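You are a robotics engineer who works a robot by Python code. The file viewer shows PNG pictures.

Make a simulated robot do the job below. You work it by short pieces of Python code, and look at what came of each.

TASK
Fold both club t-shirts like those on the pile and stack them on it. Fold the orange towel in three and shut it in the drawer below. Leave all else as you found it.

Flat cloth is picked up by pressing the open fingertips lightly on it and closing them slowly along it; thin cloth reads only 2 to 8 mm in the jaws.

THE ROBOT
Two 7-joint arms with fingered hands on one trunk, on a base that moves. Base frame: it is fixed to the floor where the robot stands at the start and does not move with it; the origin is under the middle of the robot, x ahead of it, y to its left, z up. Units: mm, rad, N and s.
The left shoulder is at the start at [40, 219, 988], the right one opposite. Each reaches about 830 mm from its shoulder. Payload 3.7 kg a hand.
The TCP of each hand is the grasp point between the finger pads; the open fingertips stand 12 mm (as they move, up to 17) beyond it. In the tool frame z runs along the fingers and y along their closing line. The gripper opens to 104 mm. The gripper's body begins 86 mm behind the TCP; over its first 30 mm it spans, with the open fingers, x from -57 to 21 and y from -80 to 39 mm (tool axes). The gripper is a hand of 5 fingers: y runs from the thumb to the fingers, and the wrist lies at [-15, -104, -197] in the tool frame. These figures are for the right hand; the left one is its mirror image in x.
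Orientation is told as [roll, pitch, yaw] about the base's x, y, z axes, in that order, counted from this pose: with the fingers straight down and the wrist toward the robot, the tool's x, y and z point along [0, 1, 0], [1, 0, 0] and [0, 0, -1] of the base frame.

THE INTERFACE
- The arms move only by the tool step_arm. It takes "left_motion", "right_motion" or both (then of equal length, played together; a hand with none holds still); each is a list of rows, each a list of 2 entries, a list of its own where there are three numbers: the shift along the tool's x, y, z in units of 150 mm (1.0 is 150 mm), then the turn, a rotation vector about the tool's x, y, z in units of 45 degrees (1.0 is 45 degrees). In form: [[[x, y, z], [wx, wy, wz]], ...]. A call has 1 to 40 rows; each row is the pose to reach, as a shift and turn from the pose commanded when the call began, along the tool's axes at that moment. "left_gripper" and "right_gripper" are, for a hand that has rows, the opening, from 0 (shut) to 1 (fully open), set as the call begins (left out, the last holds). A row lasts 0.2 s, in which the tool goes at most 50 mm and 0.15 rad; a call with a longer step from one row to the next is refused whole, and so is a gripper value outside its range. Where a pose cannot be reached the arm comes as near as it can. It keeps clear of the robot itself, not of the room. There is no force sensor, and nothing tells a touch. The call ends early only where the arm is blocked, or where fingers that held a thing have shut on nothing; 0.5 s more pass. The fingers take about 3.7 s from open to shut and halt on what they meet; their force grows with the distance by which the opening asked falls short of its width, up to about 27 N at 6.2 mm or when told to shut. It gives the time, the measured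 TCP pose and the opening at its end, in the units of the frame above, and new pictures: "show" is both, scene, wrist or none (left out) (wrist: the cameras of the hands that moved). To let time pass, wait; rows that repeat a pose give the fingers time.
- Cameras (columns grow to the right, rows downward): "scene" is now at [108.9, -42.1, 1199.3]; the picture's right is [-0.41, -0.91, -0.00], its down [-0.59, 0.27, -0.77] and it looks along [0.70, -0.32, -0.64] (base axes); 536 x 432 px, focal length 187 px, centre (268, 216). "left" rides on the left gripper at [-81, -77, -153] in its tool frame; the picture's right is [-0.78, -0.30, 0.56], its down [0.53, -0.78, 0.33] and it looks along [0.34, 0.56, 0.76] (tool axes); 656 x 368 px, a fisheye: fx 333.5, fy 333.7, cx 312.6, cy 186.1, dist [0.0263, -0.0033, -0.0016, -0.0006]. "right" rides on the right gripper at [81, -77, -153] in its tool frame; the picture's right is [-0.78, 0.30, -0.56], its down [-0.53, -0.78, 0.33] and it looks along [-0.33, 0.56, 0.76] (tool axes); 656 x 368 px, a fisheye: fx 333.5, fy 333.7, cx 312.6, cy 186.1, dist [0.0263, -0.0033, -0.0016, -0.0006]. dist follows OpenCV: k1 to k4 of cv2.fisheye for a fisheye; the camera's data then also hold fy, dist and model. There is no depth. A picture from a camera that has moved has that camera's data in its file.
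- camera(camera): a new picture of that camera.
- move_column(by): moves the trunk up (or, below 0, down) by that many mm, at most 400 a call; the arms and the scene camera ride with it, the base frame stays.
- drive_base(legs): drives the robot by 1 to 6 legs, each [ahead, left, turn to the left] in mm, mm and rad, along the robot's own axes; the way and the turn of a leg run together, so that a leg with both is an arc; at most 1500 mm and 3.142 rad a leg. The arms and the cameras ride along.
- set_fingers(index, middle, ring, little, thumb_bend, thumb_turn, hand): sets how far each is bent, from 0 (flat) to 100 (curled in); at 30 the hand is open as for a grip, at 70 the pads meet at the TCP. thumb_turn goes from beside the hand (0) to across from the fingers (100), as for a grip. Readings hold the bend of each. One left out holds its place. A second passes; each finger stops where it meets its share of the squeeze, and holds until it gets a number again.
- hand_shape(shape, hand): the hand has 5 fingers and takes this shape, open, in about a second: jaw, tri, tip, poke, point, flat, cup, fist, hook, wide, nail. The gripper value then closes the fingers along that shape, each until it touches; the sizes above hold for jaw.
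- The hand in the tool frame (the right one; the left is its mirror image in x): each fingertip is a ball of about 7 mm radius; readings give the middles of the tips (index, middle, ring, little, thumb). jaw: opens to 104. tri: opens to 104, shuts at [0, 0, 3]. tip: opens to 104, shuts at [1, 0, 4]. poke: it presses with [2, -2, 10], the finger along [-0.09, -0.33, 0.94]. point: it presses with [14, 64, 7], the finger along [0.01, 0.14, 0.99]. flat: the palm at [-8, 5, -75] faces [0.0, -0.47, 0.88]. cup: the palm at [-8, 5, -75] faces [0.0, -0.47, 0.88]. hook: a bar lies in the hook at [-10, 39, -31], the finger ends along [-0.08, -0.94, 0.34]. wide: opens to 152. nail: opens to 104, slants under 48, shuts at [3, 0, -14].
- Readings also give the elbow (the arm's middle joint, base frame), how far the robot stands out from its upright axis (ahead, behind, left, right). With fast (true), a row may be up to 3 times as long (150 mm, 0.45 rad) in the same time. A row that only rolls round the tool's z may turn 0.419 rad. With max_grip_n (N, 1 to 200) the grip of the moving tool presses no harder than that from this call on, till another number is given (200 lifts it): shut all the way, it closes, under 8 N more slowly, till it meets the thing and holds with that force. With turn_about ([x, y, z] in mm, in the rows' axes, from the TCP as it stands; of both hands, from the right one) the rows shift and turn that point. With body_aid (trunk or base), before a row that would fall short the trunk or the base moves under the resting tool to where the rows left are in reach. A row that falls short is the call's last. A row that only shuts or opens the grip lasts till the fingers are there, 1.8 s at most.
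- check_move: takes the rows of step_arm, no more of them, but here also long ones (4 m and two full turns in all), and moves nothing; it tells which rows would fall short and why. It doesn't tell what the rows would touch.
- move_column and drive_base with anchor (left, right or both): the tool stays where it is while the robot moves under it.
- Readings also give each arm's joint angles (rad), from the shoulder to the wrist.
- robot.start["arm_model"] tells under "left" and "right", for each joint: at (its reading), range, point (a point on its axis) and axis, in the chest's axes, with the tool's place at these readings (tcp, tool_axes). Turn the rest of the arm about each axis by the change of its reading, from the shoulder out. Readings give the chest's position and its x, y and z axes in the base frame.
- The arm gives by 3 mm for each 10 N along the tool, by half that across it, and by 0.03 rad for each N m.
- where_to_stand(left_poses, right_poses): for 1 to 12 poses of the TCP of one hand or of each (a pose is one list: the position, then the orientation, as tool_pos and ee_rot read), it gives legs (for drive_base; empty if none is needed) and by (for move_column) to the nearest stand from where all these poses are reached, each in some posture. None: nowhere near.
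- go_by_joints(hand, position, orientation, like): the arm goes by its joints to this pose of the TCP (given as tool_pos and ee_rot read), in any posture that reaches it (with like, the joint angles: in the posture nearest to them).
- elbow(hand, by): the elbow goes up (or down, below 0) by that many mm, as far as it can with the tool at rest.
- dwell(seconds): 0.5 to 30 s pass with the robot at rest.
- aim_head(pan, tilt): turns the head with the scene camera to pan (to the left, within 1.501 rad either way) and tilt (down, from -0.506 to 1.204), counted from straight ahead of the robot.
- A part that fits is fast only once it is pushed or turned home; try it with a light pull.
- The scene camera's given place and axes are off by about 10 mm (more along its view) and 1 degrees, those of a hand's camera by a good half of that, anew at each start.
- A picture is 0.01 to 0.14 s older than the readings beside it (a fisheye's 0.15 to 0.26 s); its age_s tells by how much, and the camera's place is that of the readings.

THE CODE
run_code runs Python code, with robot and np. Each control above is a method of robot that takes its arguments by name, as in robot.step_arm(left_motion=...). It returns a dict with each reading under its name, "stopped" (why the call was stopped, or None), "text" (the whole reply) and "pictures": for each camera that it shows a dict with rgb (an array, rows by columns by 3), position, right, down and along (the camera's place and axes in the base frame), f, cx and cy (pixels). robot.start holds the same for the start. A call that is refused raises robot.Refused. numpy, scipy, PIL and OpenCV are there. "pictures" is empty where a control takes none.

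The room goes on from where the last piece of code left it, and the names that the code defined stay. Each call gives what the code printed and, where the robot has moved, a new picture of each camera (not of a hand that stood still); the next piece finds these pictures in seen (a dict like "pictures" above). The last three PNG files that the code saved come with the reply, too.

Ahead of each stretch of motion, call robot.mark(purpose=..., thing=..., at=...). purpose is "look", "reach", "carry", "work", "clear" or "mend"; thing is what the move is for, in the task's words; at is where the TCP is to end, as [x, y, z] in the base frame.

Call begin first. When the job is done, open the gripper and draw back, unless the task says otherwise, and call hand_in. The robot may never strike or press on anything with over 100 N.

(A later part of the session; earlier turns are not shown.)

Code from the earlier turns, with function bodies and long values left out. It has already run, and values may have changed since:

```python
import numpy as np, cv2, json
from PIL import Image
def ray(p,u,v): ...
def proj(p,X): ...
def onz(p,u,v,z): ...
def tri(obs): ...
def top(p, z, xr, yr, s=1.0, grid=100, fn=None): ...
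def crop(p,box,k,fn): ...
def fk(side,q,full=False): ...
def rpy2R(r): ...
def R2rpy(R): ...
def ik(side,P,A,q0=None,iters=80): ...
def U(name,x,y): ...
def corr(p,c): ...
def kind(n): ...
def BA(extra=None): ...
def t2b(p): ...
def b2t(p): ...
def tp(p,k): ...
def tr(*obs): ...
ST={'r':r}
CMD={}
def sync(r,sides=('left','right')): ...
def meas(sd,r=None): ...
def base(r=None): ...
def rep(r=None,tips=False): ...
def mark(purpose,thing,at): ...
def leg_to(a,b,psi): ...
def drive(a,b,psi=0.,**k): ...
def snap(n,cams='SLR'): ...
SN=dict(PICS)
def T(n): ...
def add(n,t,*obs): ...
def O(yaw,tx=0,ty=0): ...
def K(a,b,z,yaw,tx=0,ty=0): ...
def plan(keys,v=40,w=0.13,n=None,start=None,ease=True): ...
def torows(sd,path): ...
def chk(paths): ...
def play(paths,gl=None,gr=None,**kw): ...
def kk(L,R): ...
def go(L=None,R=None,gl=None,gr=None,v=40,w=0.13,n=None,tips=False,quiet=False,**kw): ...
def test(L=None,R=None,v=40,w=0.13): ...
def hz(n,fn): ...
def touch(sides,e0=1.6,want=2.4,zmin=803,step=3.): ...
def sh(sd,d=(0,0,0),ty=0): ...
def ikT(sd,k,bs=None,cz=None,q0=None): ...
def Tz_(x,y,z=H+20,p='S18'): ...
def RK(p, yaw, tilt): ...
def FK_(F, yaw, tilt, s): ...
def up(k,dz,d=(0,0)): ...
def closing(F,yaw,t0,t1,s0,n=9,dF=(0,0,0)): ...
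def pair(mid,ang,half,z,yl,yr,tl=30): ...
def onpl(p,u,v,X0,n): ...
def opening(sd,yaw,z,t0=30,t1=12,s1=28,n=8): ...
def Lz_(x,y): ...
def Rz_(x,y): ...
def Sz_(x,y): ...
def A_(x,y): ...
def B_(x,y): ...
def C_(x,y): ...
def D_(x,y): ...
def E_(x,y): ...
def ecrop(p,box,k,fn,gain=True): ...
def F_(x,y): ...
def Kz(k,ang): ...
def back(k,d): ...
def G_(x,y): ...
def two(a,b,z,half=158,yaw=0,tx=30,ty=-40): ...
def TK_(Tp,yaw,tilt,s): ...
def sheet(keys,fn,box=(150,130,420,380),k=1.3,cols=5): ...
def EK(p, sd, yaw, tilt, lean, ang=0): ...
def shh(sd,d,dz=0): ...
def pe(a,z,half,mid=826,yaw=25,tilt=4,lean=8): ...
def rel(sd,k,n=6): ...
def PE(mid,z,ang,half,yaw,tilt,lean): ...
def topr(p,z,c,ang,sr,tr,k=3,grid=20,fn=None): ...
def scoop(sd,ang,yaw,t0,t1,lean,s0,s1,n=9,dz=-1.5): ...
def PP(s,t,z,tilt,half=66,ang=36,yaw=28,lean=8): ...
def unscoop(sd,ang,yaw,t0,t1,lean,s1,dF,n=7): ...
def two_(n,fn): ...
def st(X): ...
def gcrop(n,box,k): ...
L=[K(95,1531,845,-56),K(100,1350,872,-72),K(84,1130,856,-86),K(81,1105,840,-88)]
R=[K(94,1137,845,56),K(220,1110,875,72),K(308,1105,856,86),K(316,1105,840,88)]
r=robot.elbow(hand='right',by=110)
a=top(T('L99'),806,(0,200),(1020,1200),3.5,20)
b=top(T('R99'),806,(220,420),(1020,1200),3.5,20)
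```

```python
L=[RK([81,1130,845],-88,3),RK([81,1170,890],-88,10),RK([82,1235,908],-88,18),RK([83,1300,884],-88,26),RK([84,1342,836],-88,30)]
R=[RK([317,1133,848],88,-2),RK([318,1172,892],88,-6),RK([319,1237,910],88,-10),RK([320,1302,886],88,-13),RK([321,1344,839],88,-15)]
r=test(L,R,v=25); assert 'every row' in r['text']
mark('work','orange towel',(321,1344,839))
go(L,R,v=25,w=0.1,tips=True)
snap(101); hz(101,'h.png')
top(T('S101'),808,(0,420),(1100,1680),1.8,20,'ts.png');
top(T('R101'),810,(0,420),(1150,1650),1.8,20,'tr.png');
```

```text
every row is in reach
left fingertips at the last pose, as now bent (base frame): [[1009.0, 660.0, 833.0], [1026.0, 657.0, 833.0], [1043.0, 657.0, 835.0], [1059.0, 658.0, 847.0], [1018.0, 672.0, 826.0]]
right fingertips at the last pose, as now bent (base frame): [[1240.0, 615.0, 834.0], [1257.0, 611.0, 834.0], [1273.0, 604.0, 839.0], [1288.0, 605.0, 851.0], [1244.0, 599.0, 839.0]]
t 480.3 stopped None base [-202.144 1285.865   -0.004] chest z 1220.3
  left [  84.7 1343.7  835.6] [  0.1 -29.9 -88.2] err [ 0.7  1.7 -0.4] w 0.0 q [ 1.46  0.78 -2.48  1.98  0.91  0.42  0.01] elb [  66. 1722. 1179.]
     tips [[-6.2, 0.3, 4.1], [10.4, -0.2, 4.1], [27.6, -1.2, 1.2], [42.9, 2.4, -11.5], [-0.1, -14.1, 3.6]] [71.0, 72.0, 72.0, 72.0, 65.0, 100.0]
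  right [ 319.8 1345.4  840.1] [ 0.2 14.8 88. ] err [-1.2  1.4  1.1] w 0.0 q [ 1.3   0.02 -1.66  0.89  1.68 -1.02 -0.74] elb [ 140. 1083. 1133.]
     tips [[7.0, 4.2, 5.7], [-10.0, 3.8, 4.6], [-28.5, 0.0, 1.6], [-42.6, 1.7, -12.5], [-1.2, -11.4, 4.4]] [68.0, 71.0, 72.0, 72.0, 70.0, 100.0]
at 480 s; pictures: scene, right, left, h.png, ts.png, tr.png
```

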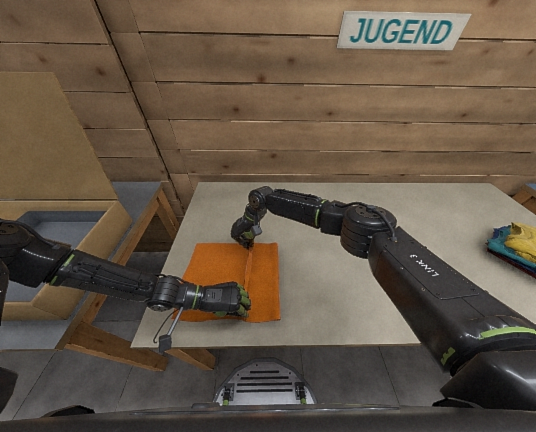

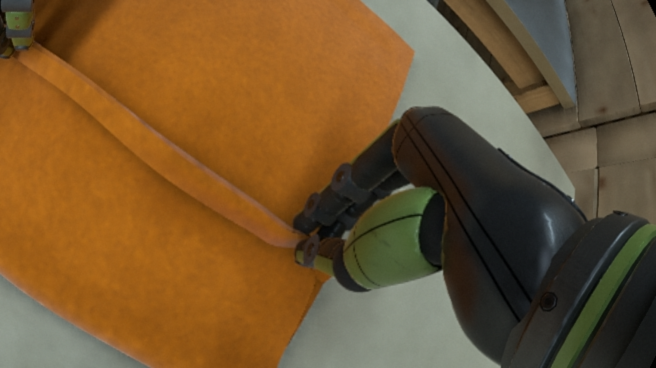

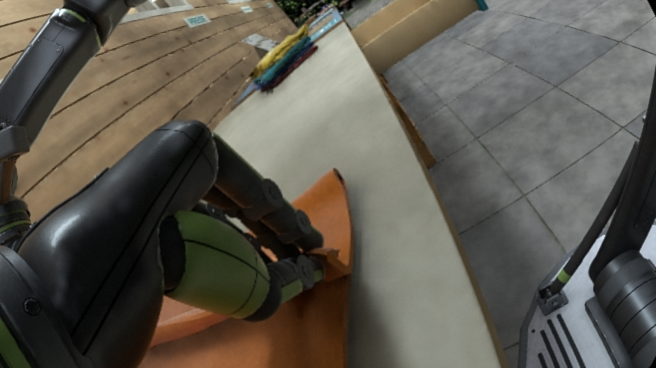

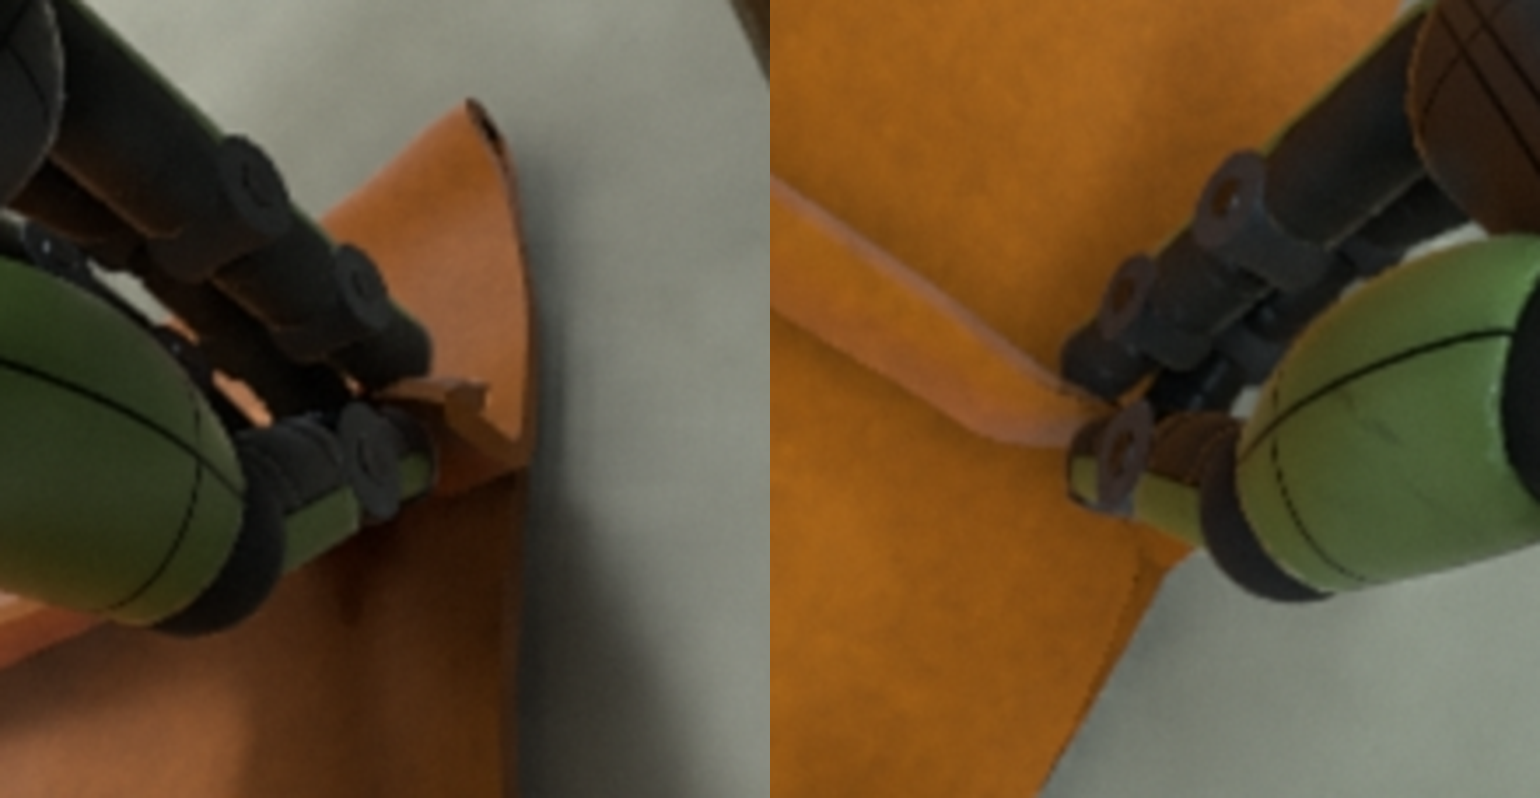

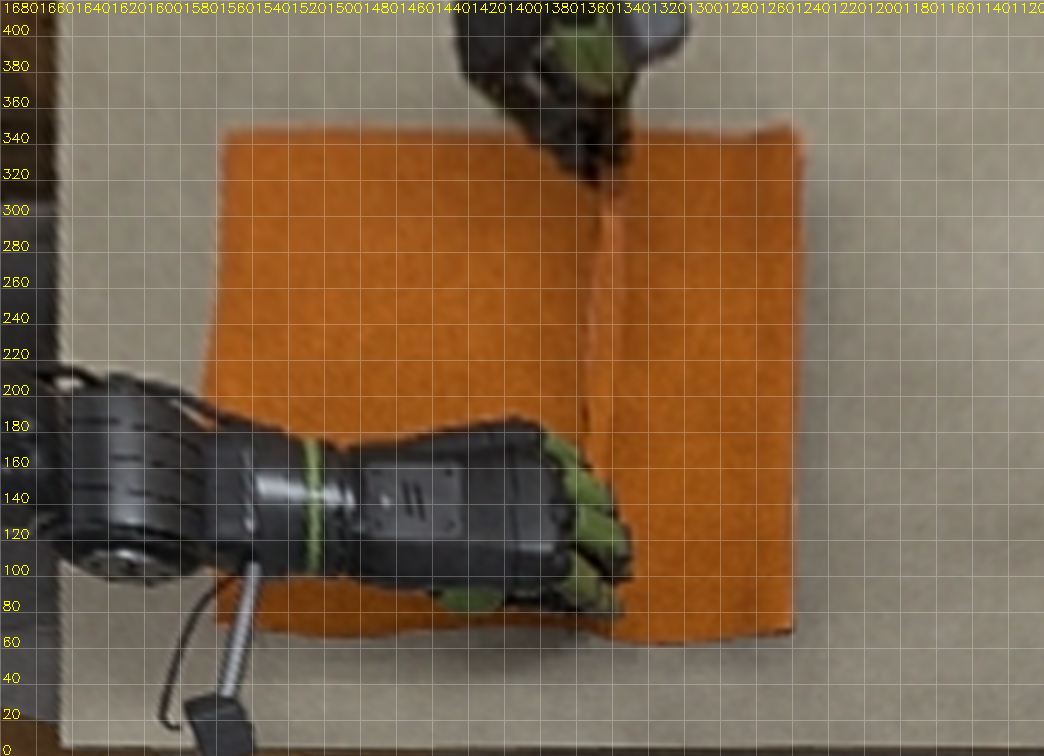

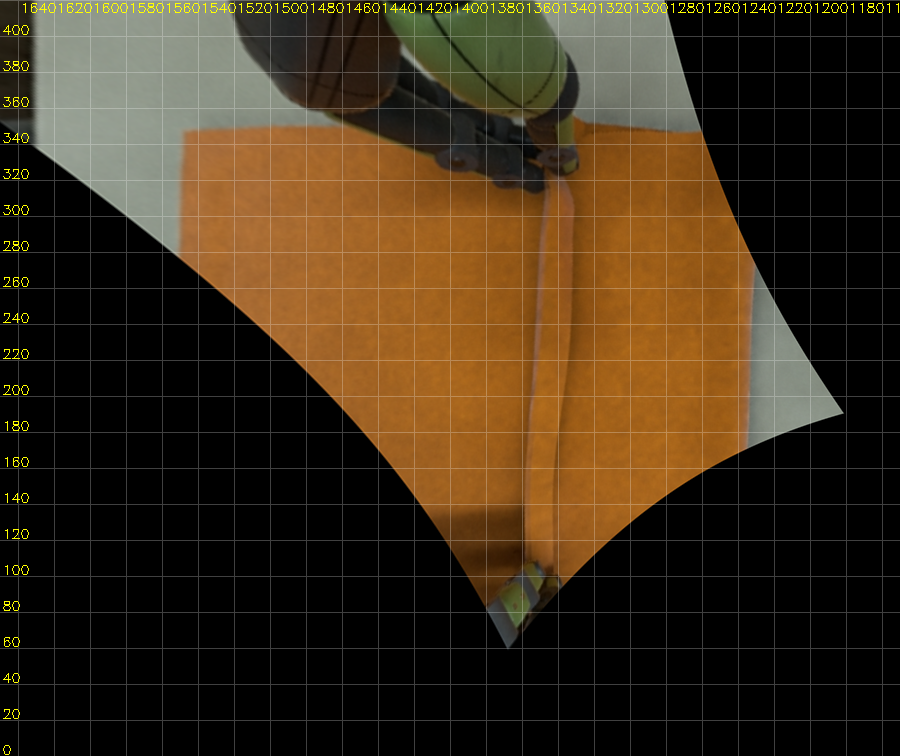

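```python
def release(sd,outer,yaw,t0,t1,z,db,sweep,n=7,s1=25):
    P,A=CMD[sd]; f=FK_ if outer=='F' else TK_
    X0=P+(7 if outer=='F' else -8)*A[:,1]+4*A[:,2]
    rows=[f(X0+np.array([0,db*4,z-X0[2]])*(i/n),yaw,t0+(t1-t0)*i/n,7+(s1-7)*i/n) for i in range(1,n+1)]
    X1=X0+[0,db*4,z-X0[2]]
    keys=[f(X1+[0,db*sweep*0.5,0],yaw,t1,s1),f(X1+[0,db*sweep,1],yaw,t1,s1),f(X1+[0,db*(sweep+10),28],yaw,t1*0.6,s1)]
    return rows,keys
Lr,Lk=release('left','F',-88,30,-8,823,1,44); Rr,Rk=release('right','T',88,-15,9,826,1,44)
r=chk({'left':Lr+Lk,'right':Rr+Rk}); print(r['text'][:200]); assert 'every row' in r['text']
mark('clear','orange towel',Rk[-1][0])
play({'left':Lr,'right':Rr},gl=0.36,gr=0.36)
snap(102,'LR')
go(Lk,Rk,v=16)
snap(103); hz(102,'h.png')
top(T('S103'),808,(0,420),(1100,1680),1.8,20,'ts.png');
Image.fromarray(SN['R103']['rgb']).resize((1312,736),Image.LANCZOS).save('r.png')
```

```text
every row is in reach
left fingertips at the last pose, as now bent (base frame): [[1025.0, 735.0, 853.0], [1042.0, 732.0, 853.0], [1059.0, 730.0, 856.0], [1073.0, 723.0, 869.0], [1034.0, 748.0, 855.0
t 484.9 stopped None base [-202.122 1285.768   -0.004] chest z 1220.6
  left [  83.2 1416.   856.8] [ -0.2   5.1 -87.9] err [-0.2 -0.5 -0.3] w 38.0 q [ 1.53  0.95 -2.17  2.24  1.25 -0.56 -0.21] elb [  34. 1754. 1203.]
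  right [ 320.8 1416.9  860.9] [ 0.1 -5.2 87.8] err [-0.7 -0.8  0.6] w 36.4 q [ 1.19  0.01 -1.46  0.88  1.78 -0.87 -0.91] elb [ 130. 1084. 1105.]
at 485 s; pictures: scene, right, left, h.png, ts.png, r.png
```

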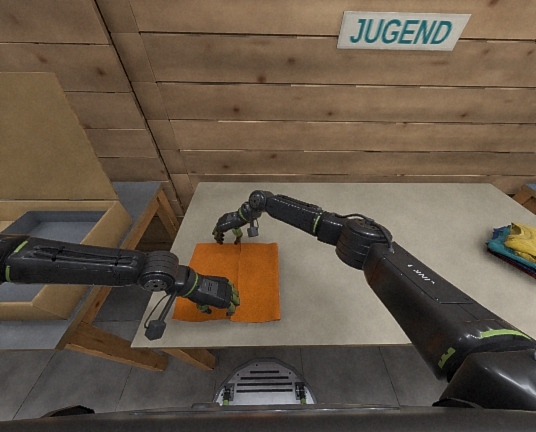

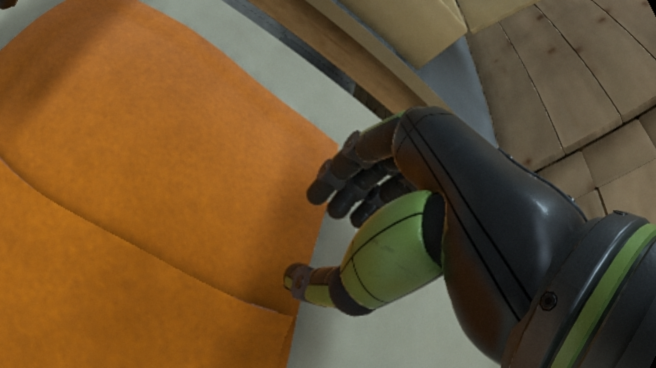

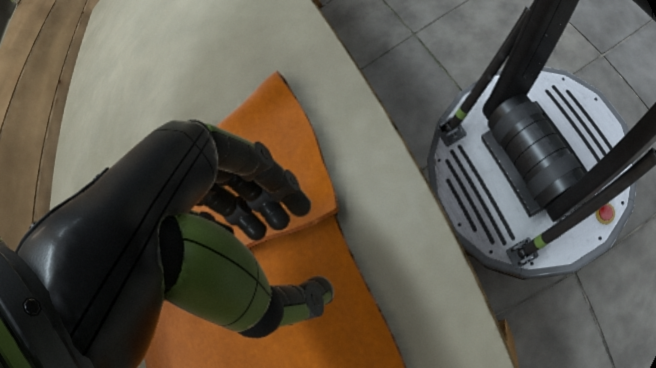

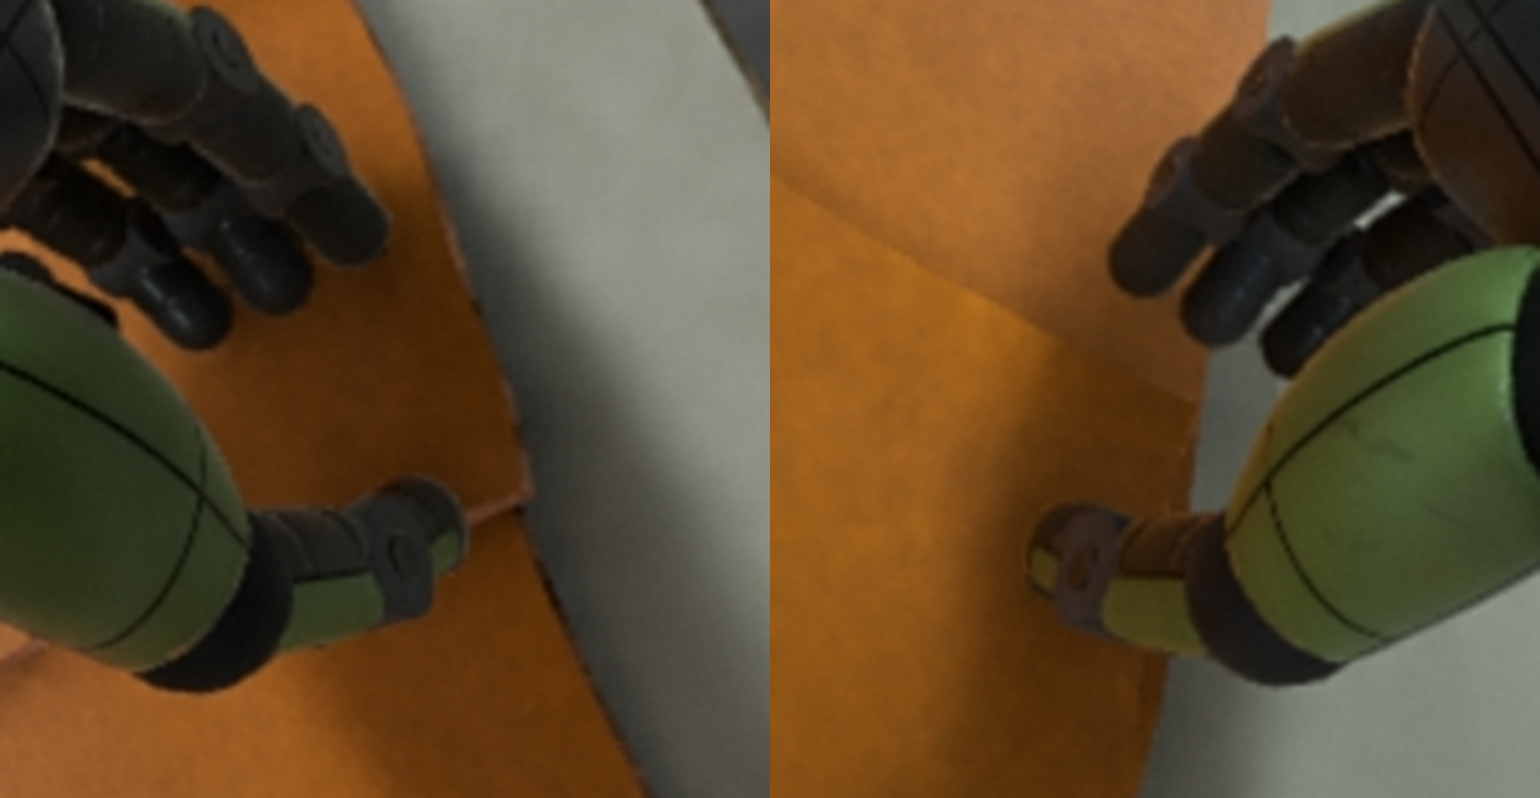

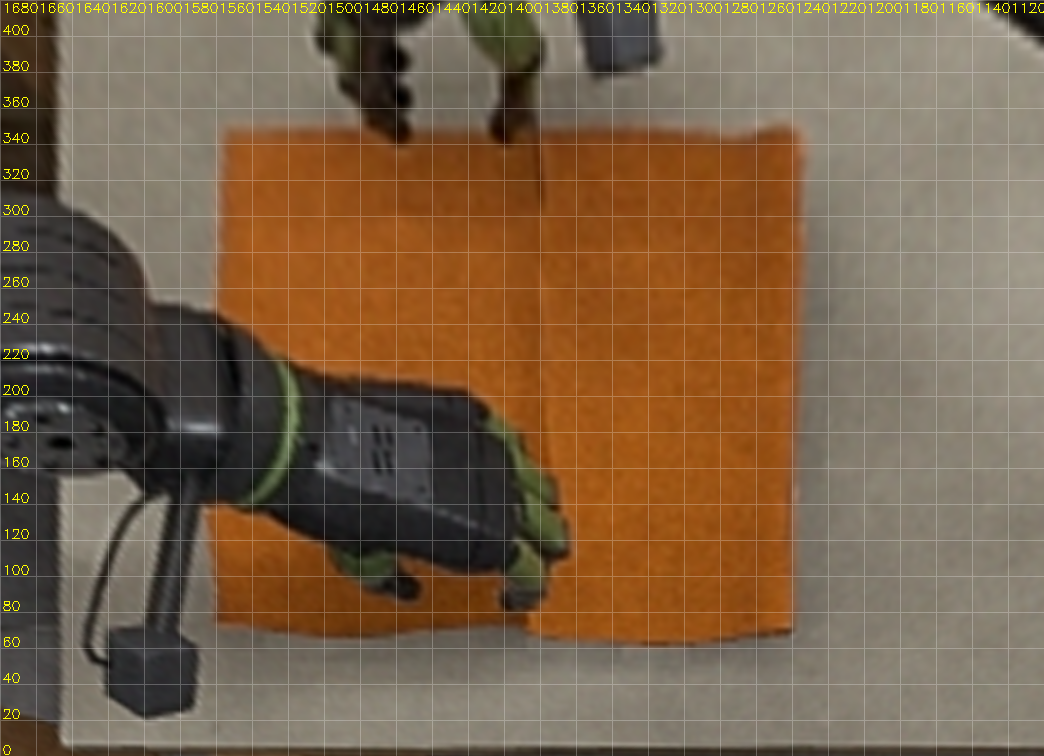

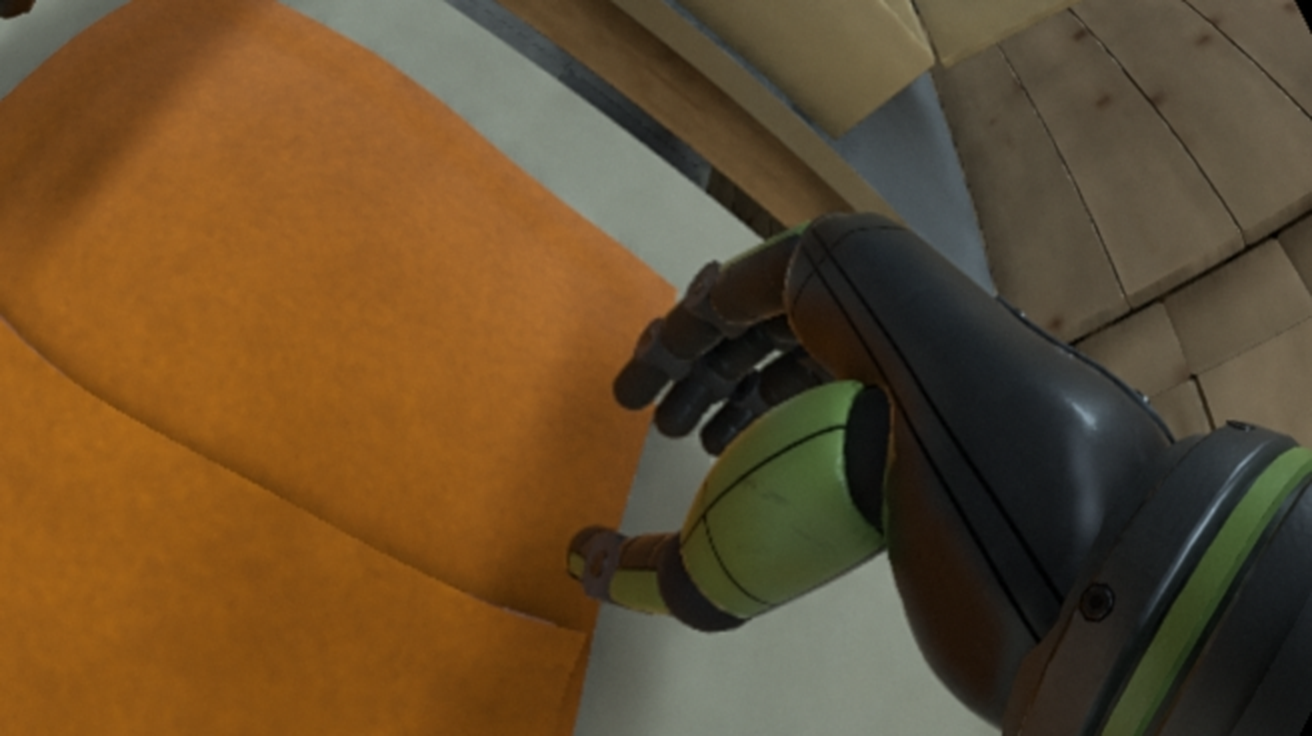

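```python
L=[K(130,1540,880,-84),K(260,1565,878,-84),K(318,1548,858,-87),K(323,1545,846,-88),K(324,1544,840,-88)]
R=[K(300,1350,885,85),K(205,1340,890,84),K(115,1420,875,86),K(95,1525,856,88),K(93,1550,840,88)]
P=plan(kk(L,R),36,0.12)
def pts(k,sd):
    m=1 if sd=='right' else -1
    return np.array([k[0]+k[1]@np.array([m*x,y,z]) for x,y,z in [(0,25,0),(-43,30,-15),(0,-25,0),(-15,30,-70),(-15,-30,-110),(-15,-104,-197),(81,-77,-153)]])
print(min(np.min(np.linalg.norm(pts(a,'left')[:,None]-pts(b,'right')[None],axis=2)) for a,b in zip(P['left'],P['right'])))
r=chk(P); print(r['text'][:200]); assert 'every row' in r['text']
mark('reach','orange towel',(324,1544,840))
r=play(P); rep(r)
snap(104)
a=top(T('L104'),806,(220,420),(1460,1640),3.5,20); b=top(T('R104'),806,(0,200),(1460,1640),3.5,20); Image.fromarray(np.hstack([a,b])).save('tt.png')
```

```text
159.6311635502405
every row is in reach
left fingertips at the last pose, as now bent (base frame): [[1284.0, 781.0, 837.0], [1300.0, 778.0, 837.0], [1316.0, 775.0, 841.0], [1331.0, 770.0, 853.0], [1299.0, 832.0, 838.0
t 489.4 stopped None base [-202.122 1285.768   -0.004] chest z 1220.6
  left [ 323.8 1544.6  841.1] [ -0.1   0.2 -87.7] err [-0.2  0.6  1.1] w 38.0 q [ 1.38  0.75 -1.88  1.06  2.39 -1.   -1.58] elb [  75. 1708. 1168.]
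  right [  91.9 1549.4  841.6] [ 0.2 -0.1 88. ] err [-1.1 -0.6  1.6] w 36.4 q [ 1.01 -0.2  -1.61  1.4   0.96 -0.9   0.09] elb [  95. 1149. 1058.]
at 489 s; pictures: scene, right, left, tt.png
```

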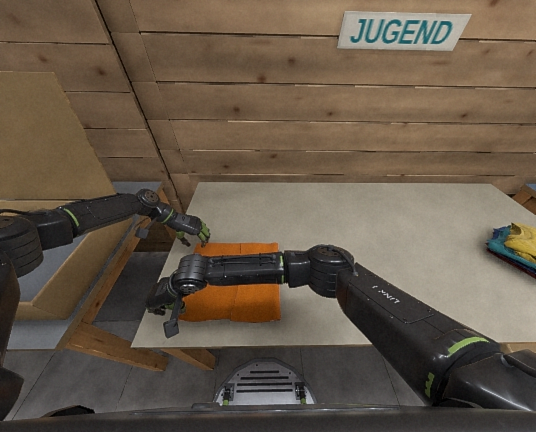

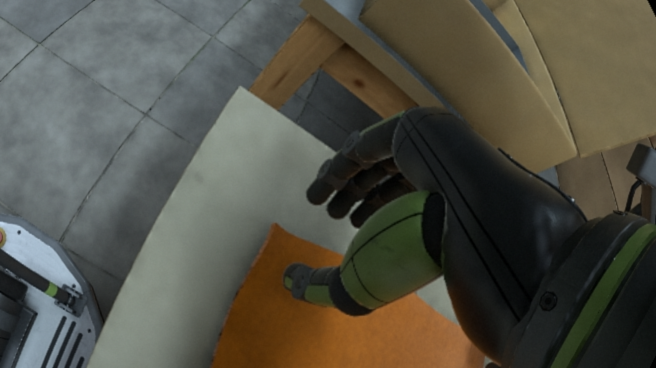

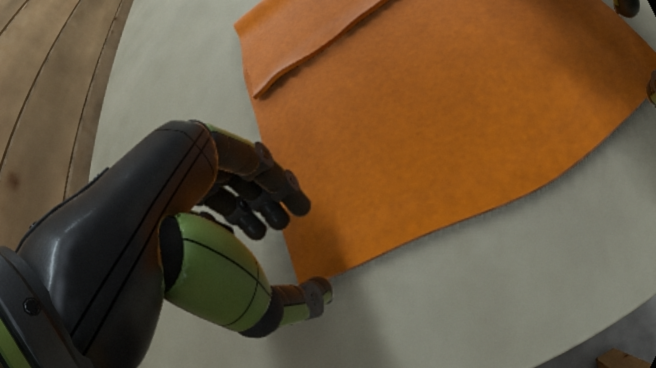

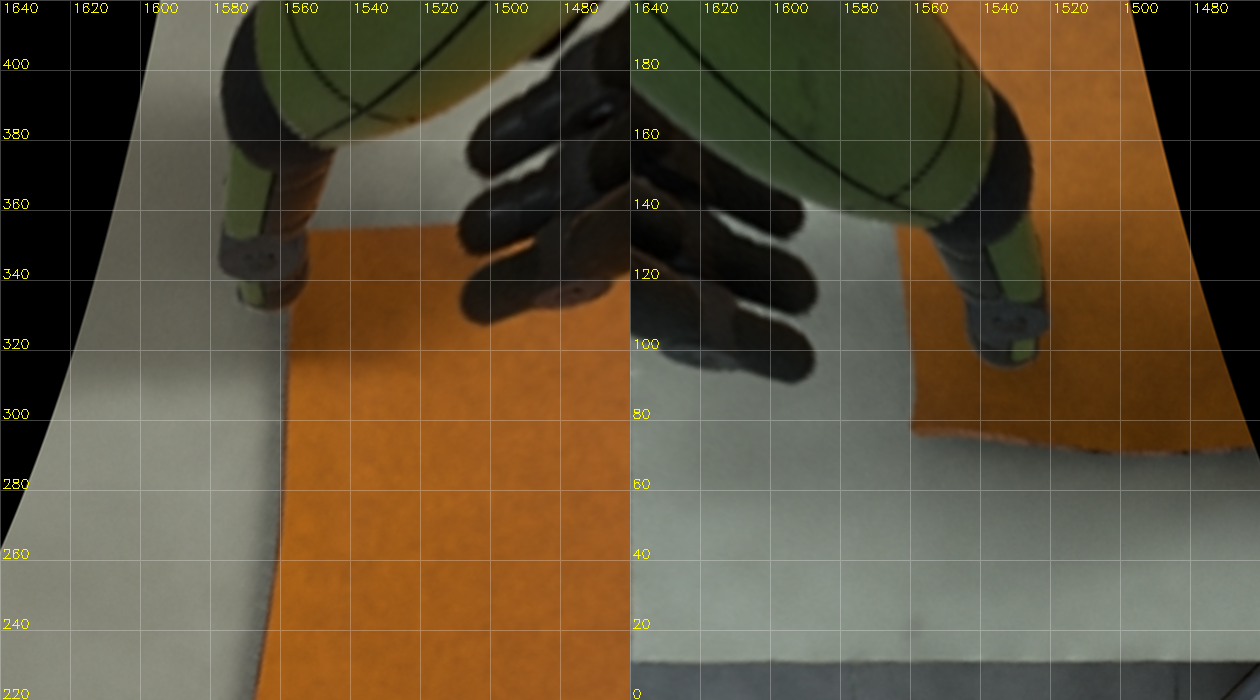

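```python
crop(SN['L104'],(220,0,420,120),6,'l.png')
mark('reach','orange towel',(326,1545,816))
go([K(326,1545,819,-88)],[K(94,1548,817,88)],v=14,quiet=True)
touch(['left','right'],e0=0.8,want=2.2)
mark('work','orange towel',(326,1527,816))
go([sh('left',ty=18)],[sh('right',ty=-18)],gl=0,gr=0,n=8,tips=True)
snap(105); hz(105,'h.png')
top(T('S105'),808,(0,420),(1100,1680),1.8,20,'ts.png');
```

```text
touch {'left': (np.float64(817.7), np.float64(815.0)), 'right': (np.float64(815.3), np.float64(813.0))}
t 493.2 stopped None base [-202.144 1285.865   -0.004] chest z 1220.5
  left [ 327.  1526.   818.7] [  0.1  -0.2 -88.2] err [ 0.4 -1.   3.7] w 0.0 q [ 1.31  0.69 -1.84  1.    2.38 -0.99 -1.61] elb [  83. 1693. 1150.]
     tips [[-5.6, 3.0, 4.0], [10.8, 2.8, 5.3], [26.4, -0.8, 0.9], [42.6, 0.7, -12.2], [-0.1, -15.0, 4.3]] [69.0, 71.0, 72.0, 72.0, 70.0, 100.0]
  right [  92.1 1530.2  815.9] [ 0.1 -0.3 88.1] err [-1.2  0.2  2.9] w 0.0 q [ 0.95 -0.14 -1.62  1.42  0.92 -0.87  0.05] elb [  88. 1130. 1040.]
     tips [[5.9, 5.4, 5.2], [-13.3, 4.9, 5.3], [-27.8, -0.4, 0.7], [-42.0, 1.6, -13.0], [-0.3, -7.8, 3.8]] [68.0, 70.0, 72.0, 72.0, 70.0, 100.0]
at 493 s; pictures: scene, right, left, l.png, h.png, ts.png
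```

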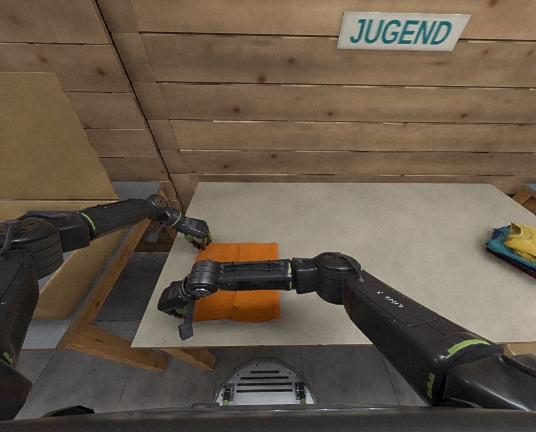

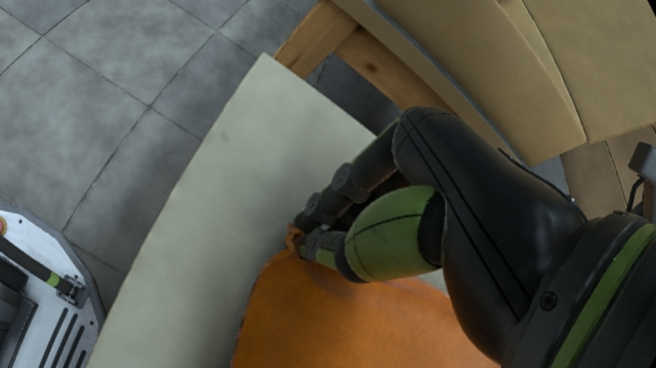

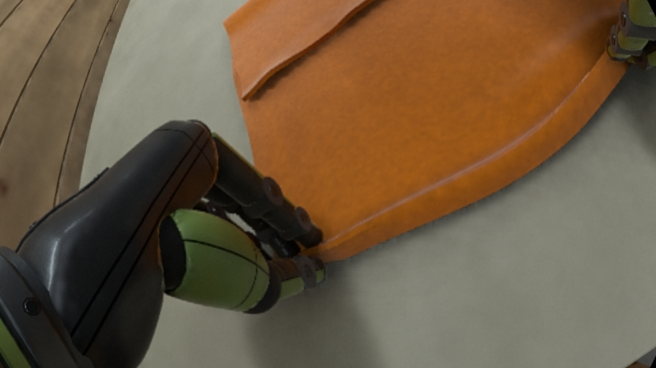

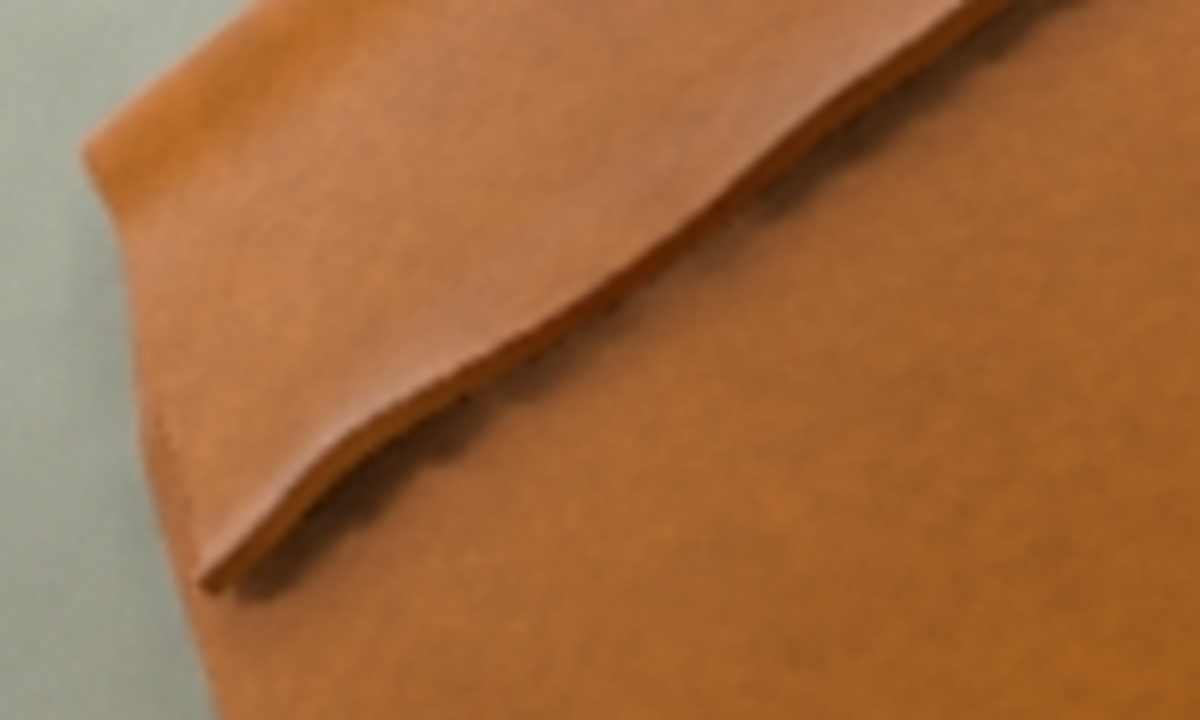

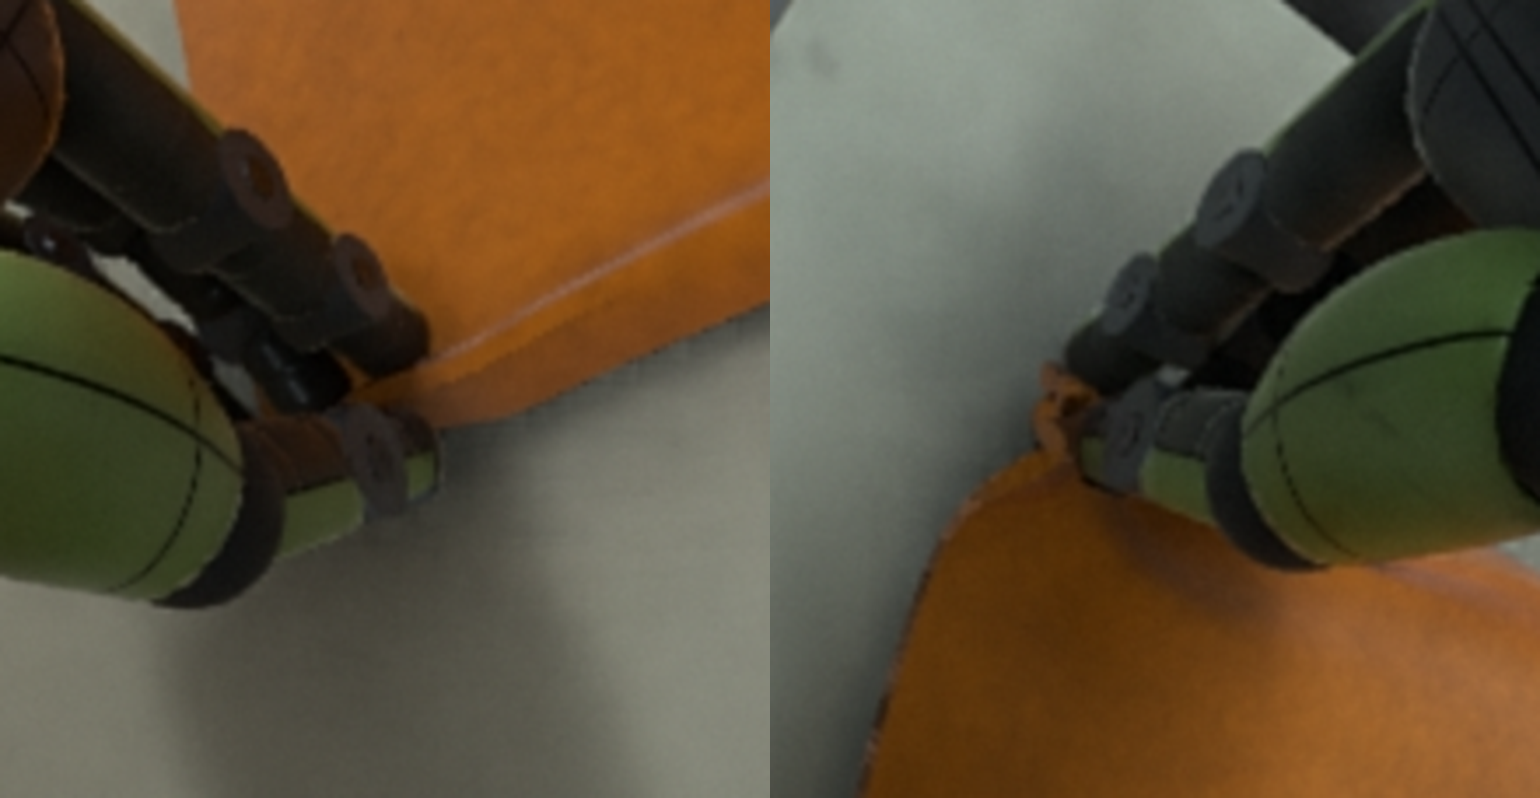

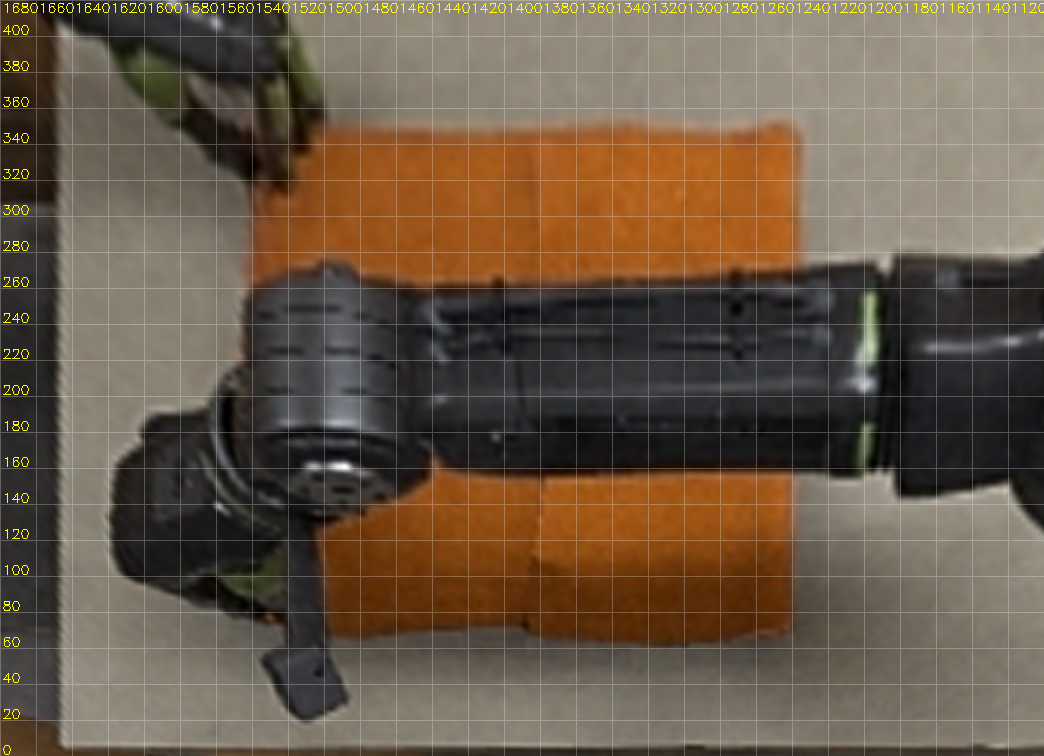

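```python
L=[RK([326,1518,848],-88,-2),RK([325,1477,893],-88,-6),RK([324,1405,913],-88,-10),RK([323,1332,888],-88,-13),RK([322,1283,841],-88,-15)]
R=[RK([93,1521,845],88,3),RK([92,1480,891],88,10),RK([90,1408,911],88,18),RK([88,1335,886],88,26),RK([87,1287,838],88,28)]
r=test(L,R,v=25); assert 'every row' in r['text']
mark('work','orange towel',(322,1283,841))
go(L,R,v=25,w=0.1,tips=True)
snap(106); hz(106,'h.png')
top(T('S106'),812,(0,420),(1160,1500),2.4,20,'ts.png');
top(T('L106'),812,(0,420),(1160,1500),2.4,20,'tl.png');
```

```text
every row is in reach
left fingertips at the last pose, as now bent (base frame): [[1228.0, 549.0, 835.0], [1245.0, 547.0, 836.0], [1261.0, 547.0, 840.0], [1276.0, 539.0, 853.0], [1237.0, 563.0, 840.0]]
right fingertips at the last pose, as now bent (base frame): [[1001.0, 614.0, 836.0], [1020.0, 608.0, 837.0], [1032.0, 600.0, 839.0], [1045.0, 592.0, 850.0], [1005.0, 602.0, 832.0]]
t 497.7 stopped None base [-202.122 1285.768   -0.004] chest z 1219.8
  left [ 322.1 1283.1  841.2] [  0.3  14.8 -87.8] err [0.1 0.1 0.2] w 0.0 q [ 1.5   0.13 -2.05  1.05  2.07 -0.81 -0.82] elb [ 151. 1529. 1187.]
     tips [[-6.9, 5.2, 4.7], [9.7, 4.4, 3.3], [26.4, -0.8, 0.9], [42.6, 0.7, -12.2], [0.0, -10.1, 4.0]] [68.0, 71.0, 72.0, 72.0, 70.0, 100.0]
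  right [  86.1 1286.4  838.2] [  0.3 -28.3  87.9] err [-0.9 -0.6  0.2] w 0.0 q [ 0.78  0.85 -1.56  2.    1.87 -0.3  -1.14] elb [  -7.  843. 1061.]
     tips [[6.9, 3.2, 4.8], [-13.7, 3.8, 3.8], [-27.8, -0.4, 0.7], [-42.0, 1.6, -13.0], [-1.6, -6.2, 3.7]] [70.0, 70.0, 72.0, 72.0, 70.0, 100.0]
at 498 s; pictures: scene, right, left, h.png, ts.png, tl.png
```

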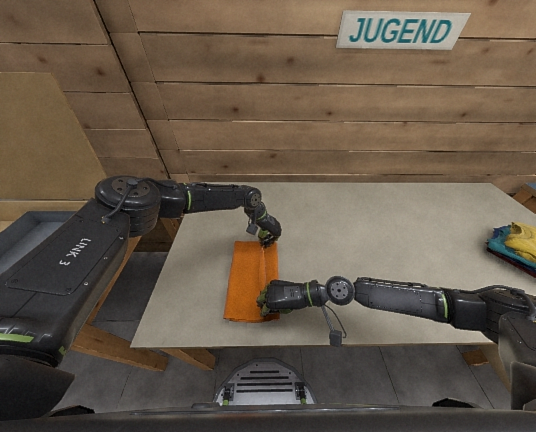

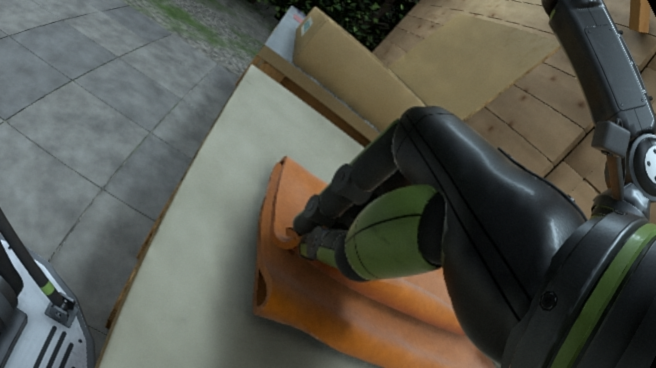

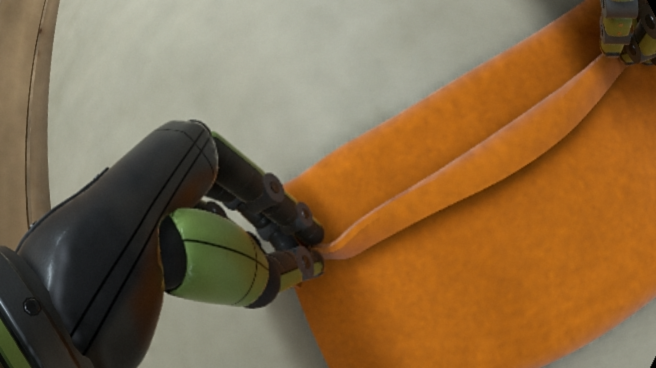

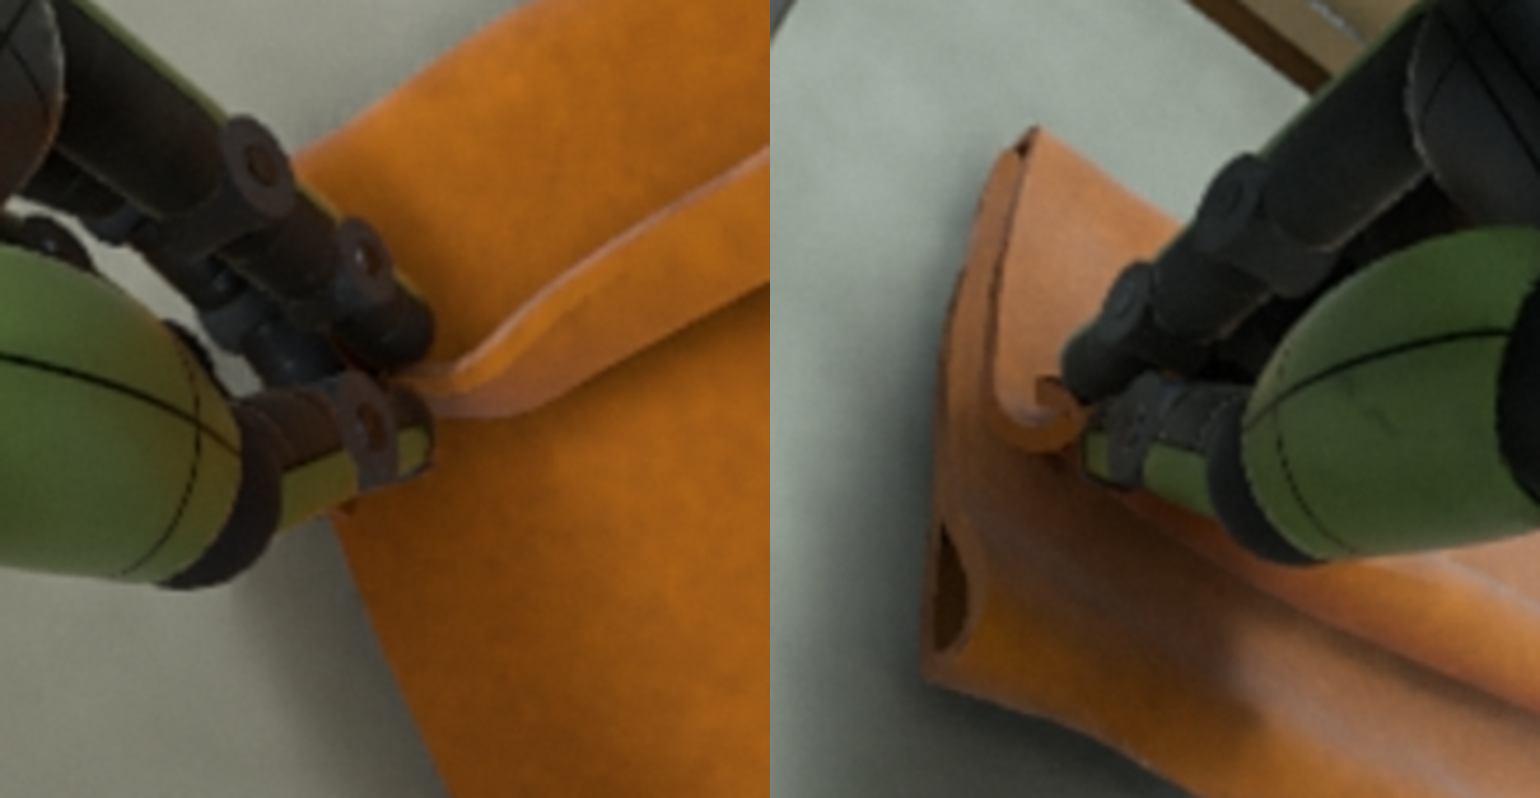

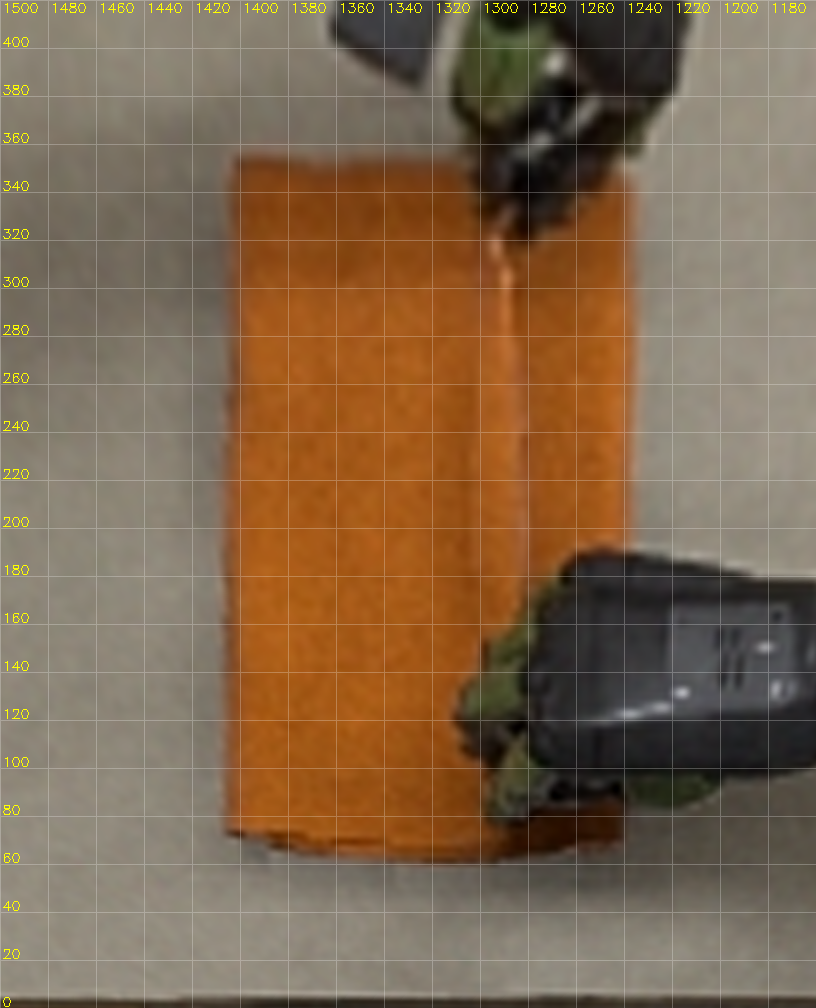

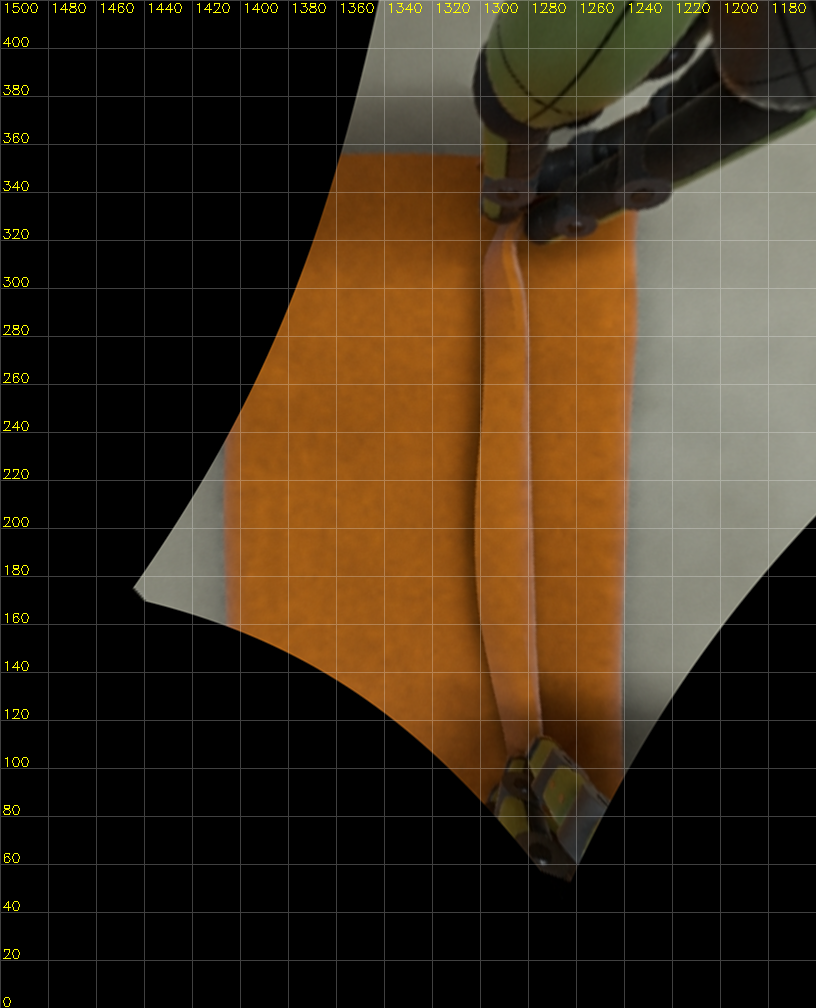

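```python
Lr,Lk=release('left','T',-88,-15,9,831,-1,26); Rr,Rk=release('right','F',88,28,-6,829,-1,26)
r=chk({'left':Lr+Lk,'right':Rr+Rk}); print(r['text'][:200]); assert 'every row' in r['text']
mark('clear','orange towel',Lk[-1][0])
play({'left':Lr,'right':Rr},gl=0.36,gr=0.36)
go(Lk,Rk,v=16)
snap(107); hz(107,'h.png')
top(T('S107'),812,(0,420),(1160,1500),2.4,20,'ts.png');
```

```text
every row is in reach
left fingertips at the last pose, as now bent (base frame): [[1215.0, 493.0, 861.0], [1232.0, 491.0, 862.0], [1250.0, 492.0, 864.0], [1265.0, 489.0, 877.0], [1225.0, 506.0, 860.0
t 501.7 stopped None base [-202.144 1285.865   -0.004] chest z 1220.8
  left [ 322.4 1227.1  864.9] [ -0.2  -5.3 -88. ] err [-0.2 -0.1 -0.4] w 38.7 q [ 1.36  0.21 -1.81  1.07  2.19 -0.72 -1.04] elb [ 142. 1553. 1153.]
  right [  85.5 1229.6  863.2] [ 0.   3.4 88. ] err [-0.9 -0.8  0.6] w 36.9 q [ 1.17  0.8  -1.72  2.22  1.12 -0.82 -0.08] elb [  49.  854. 1127.]
at 502 s; pictures: scene, right, left, h.png, ts.png
```

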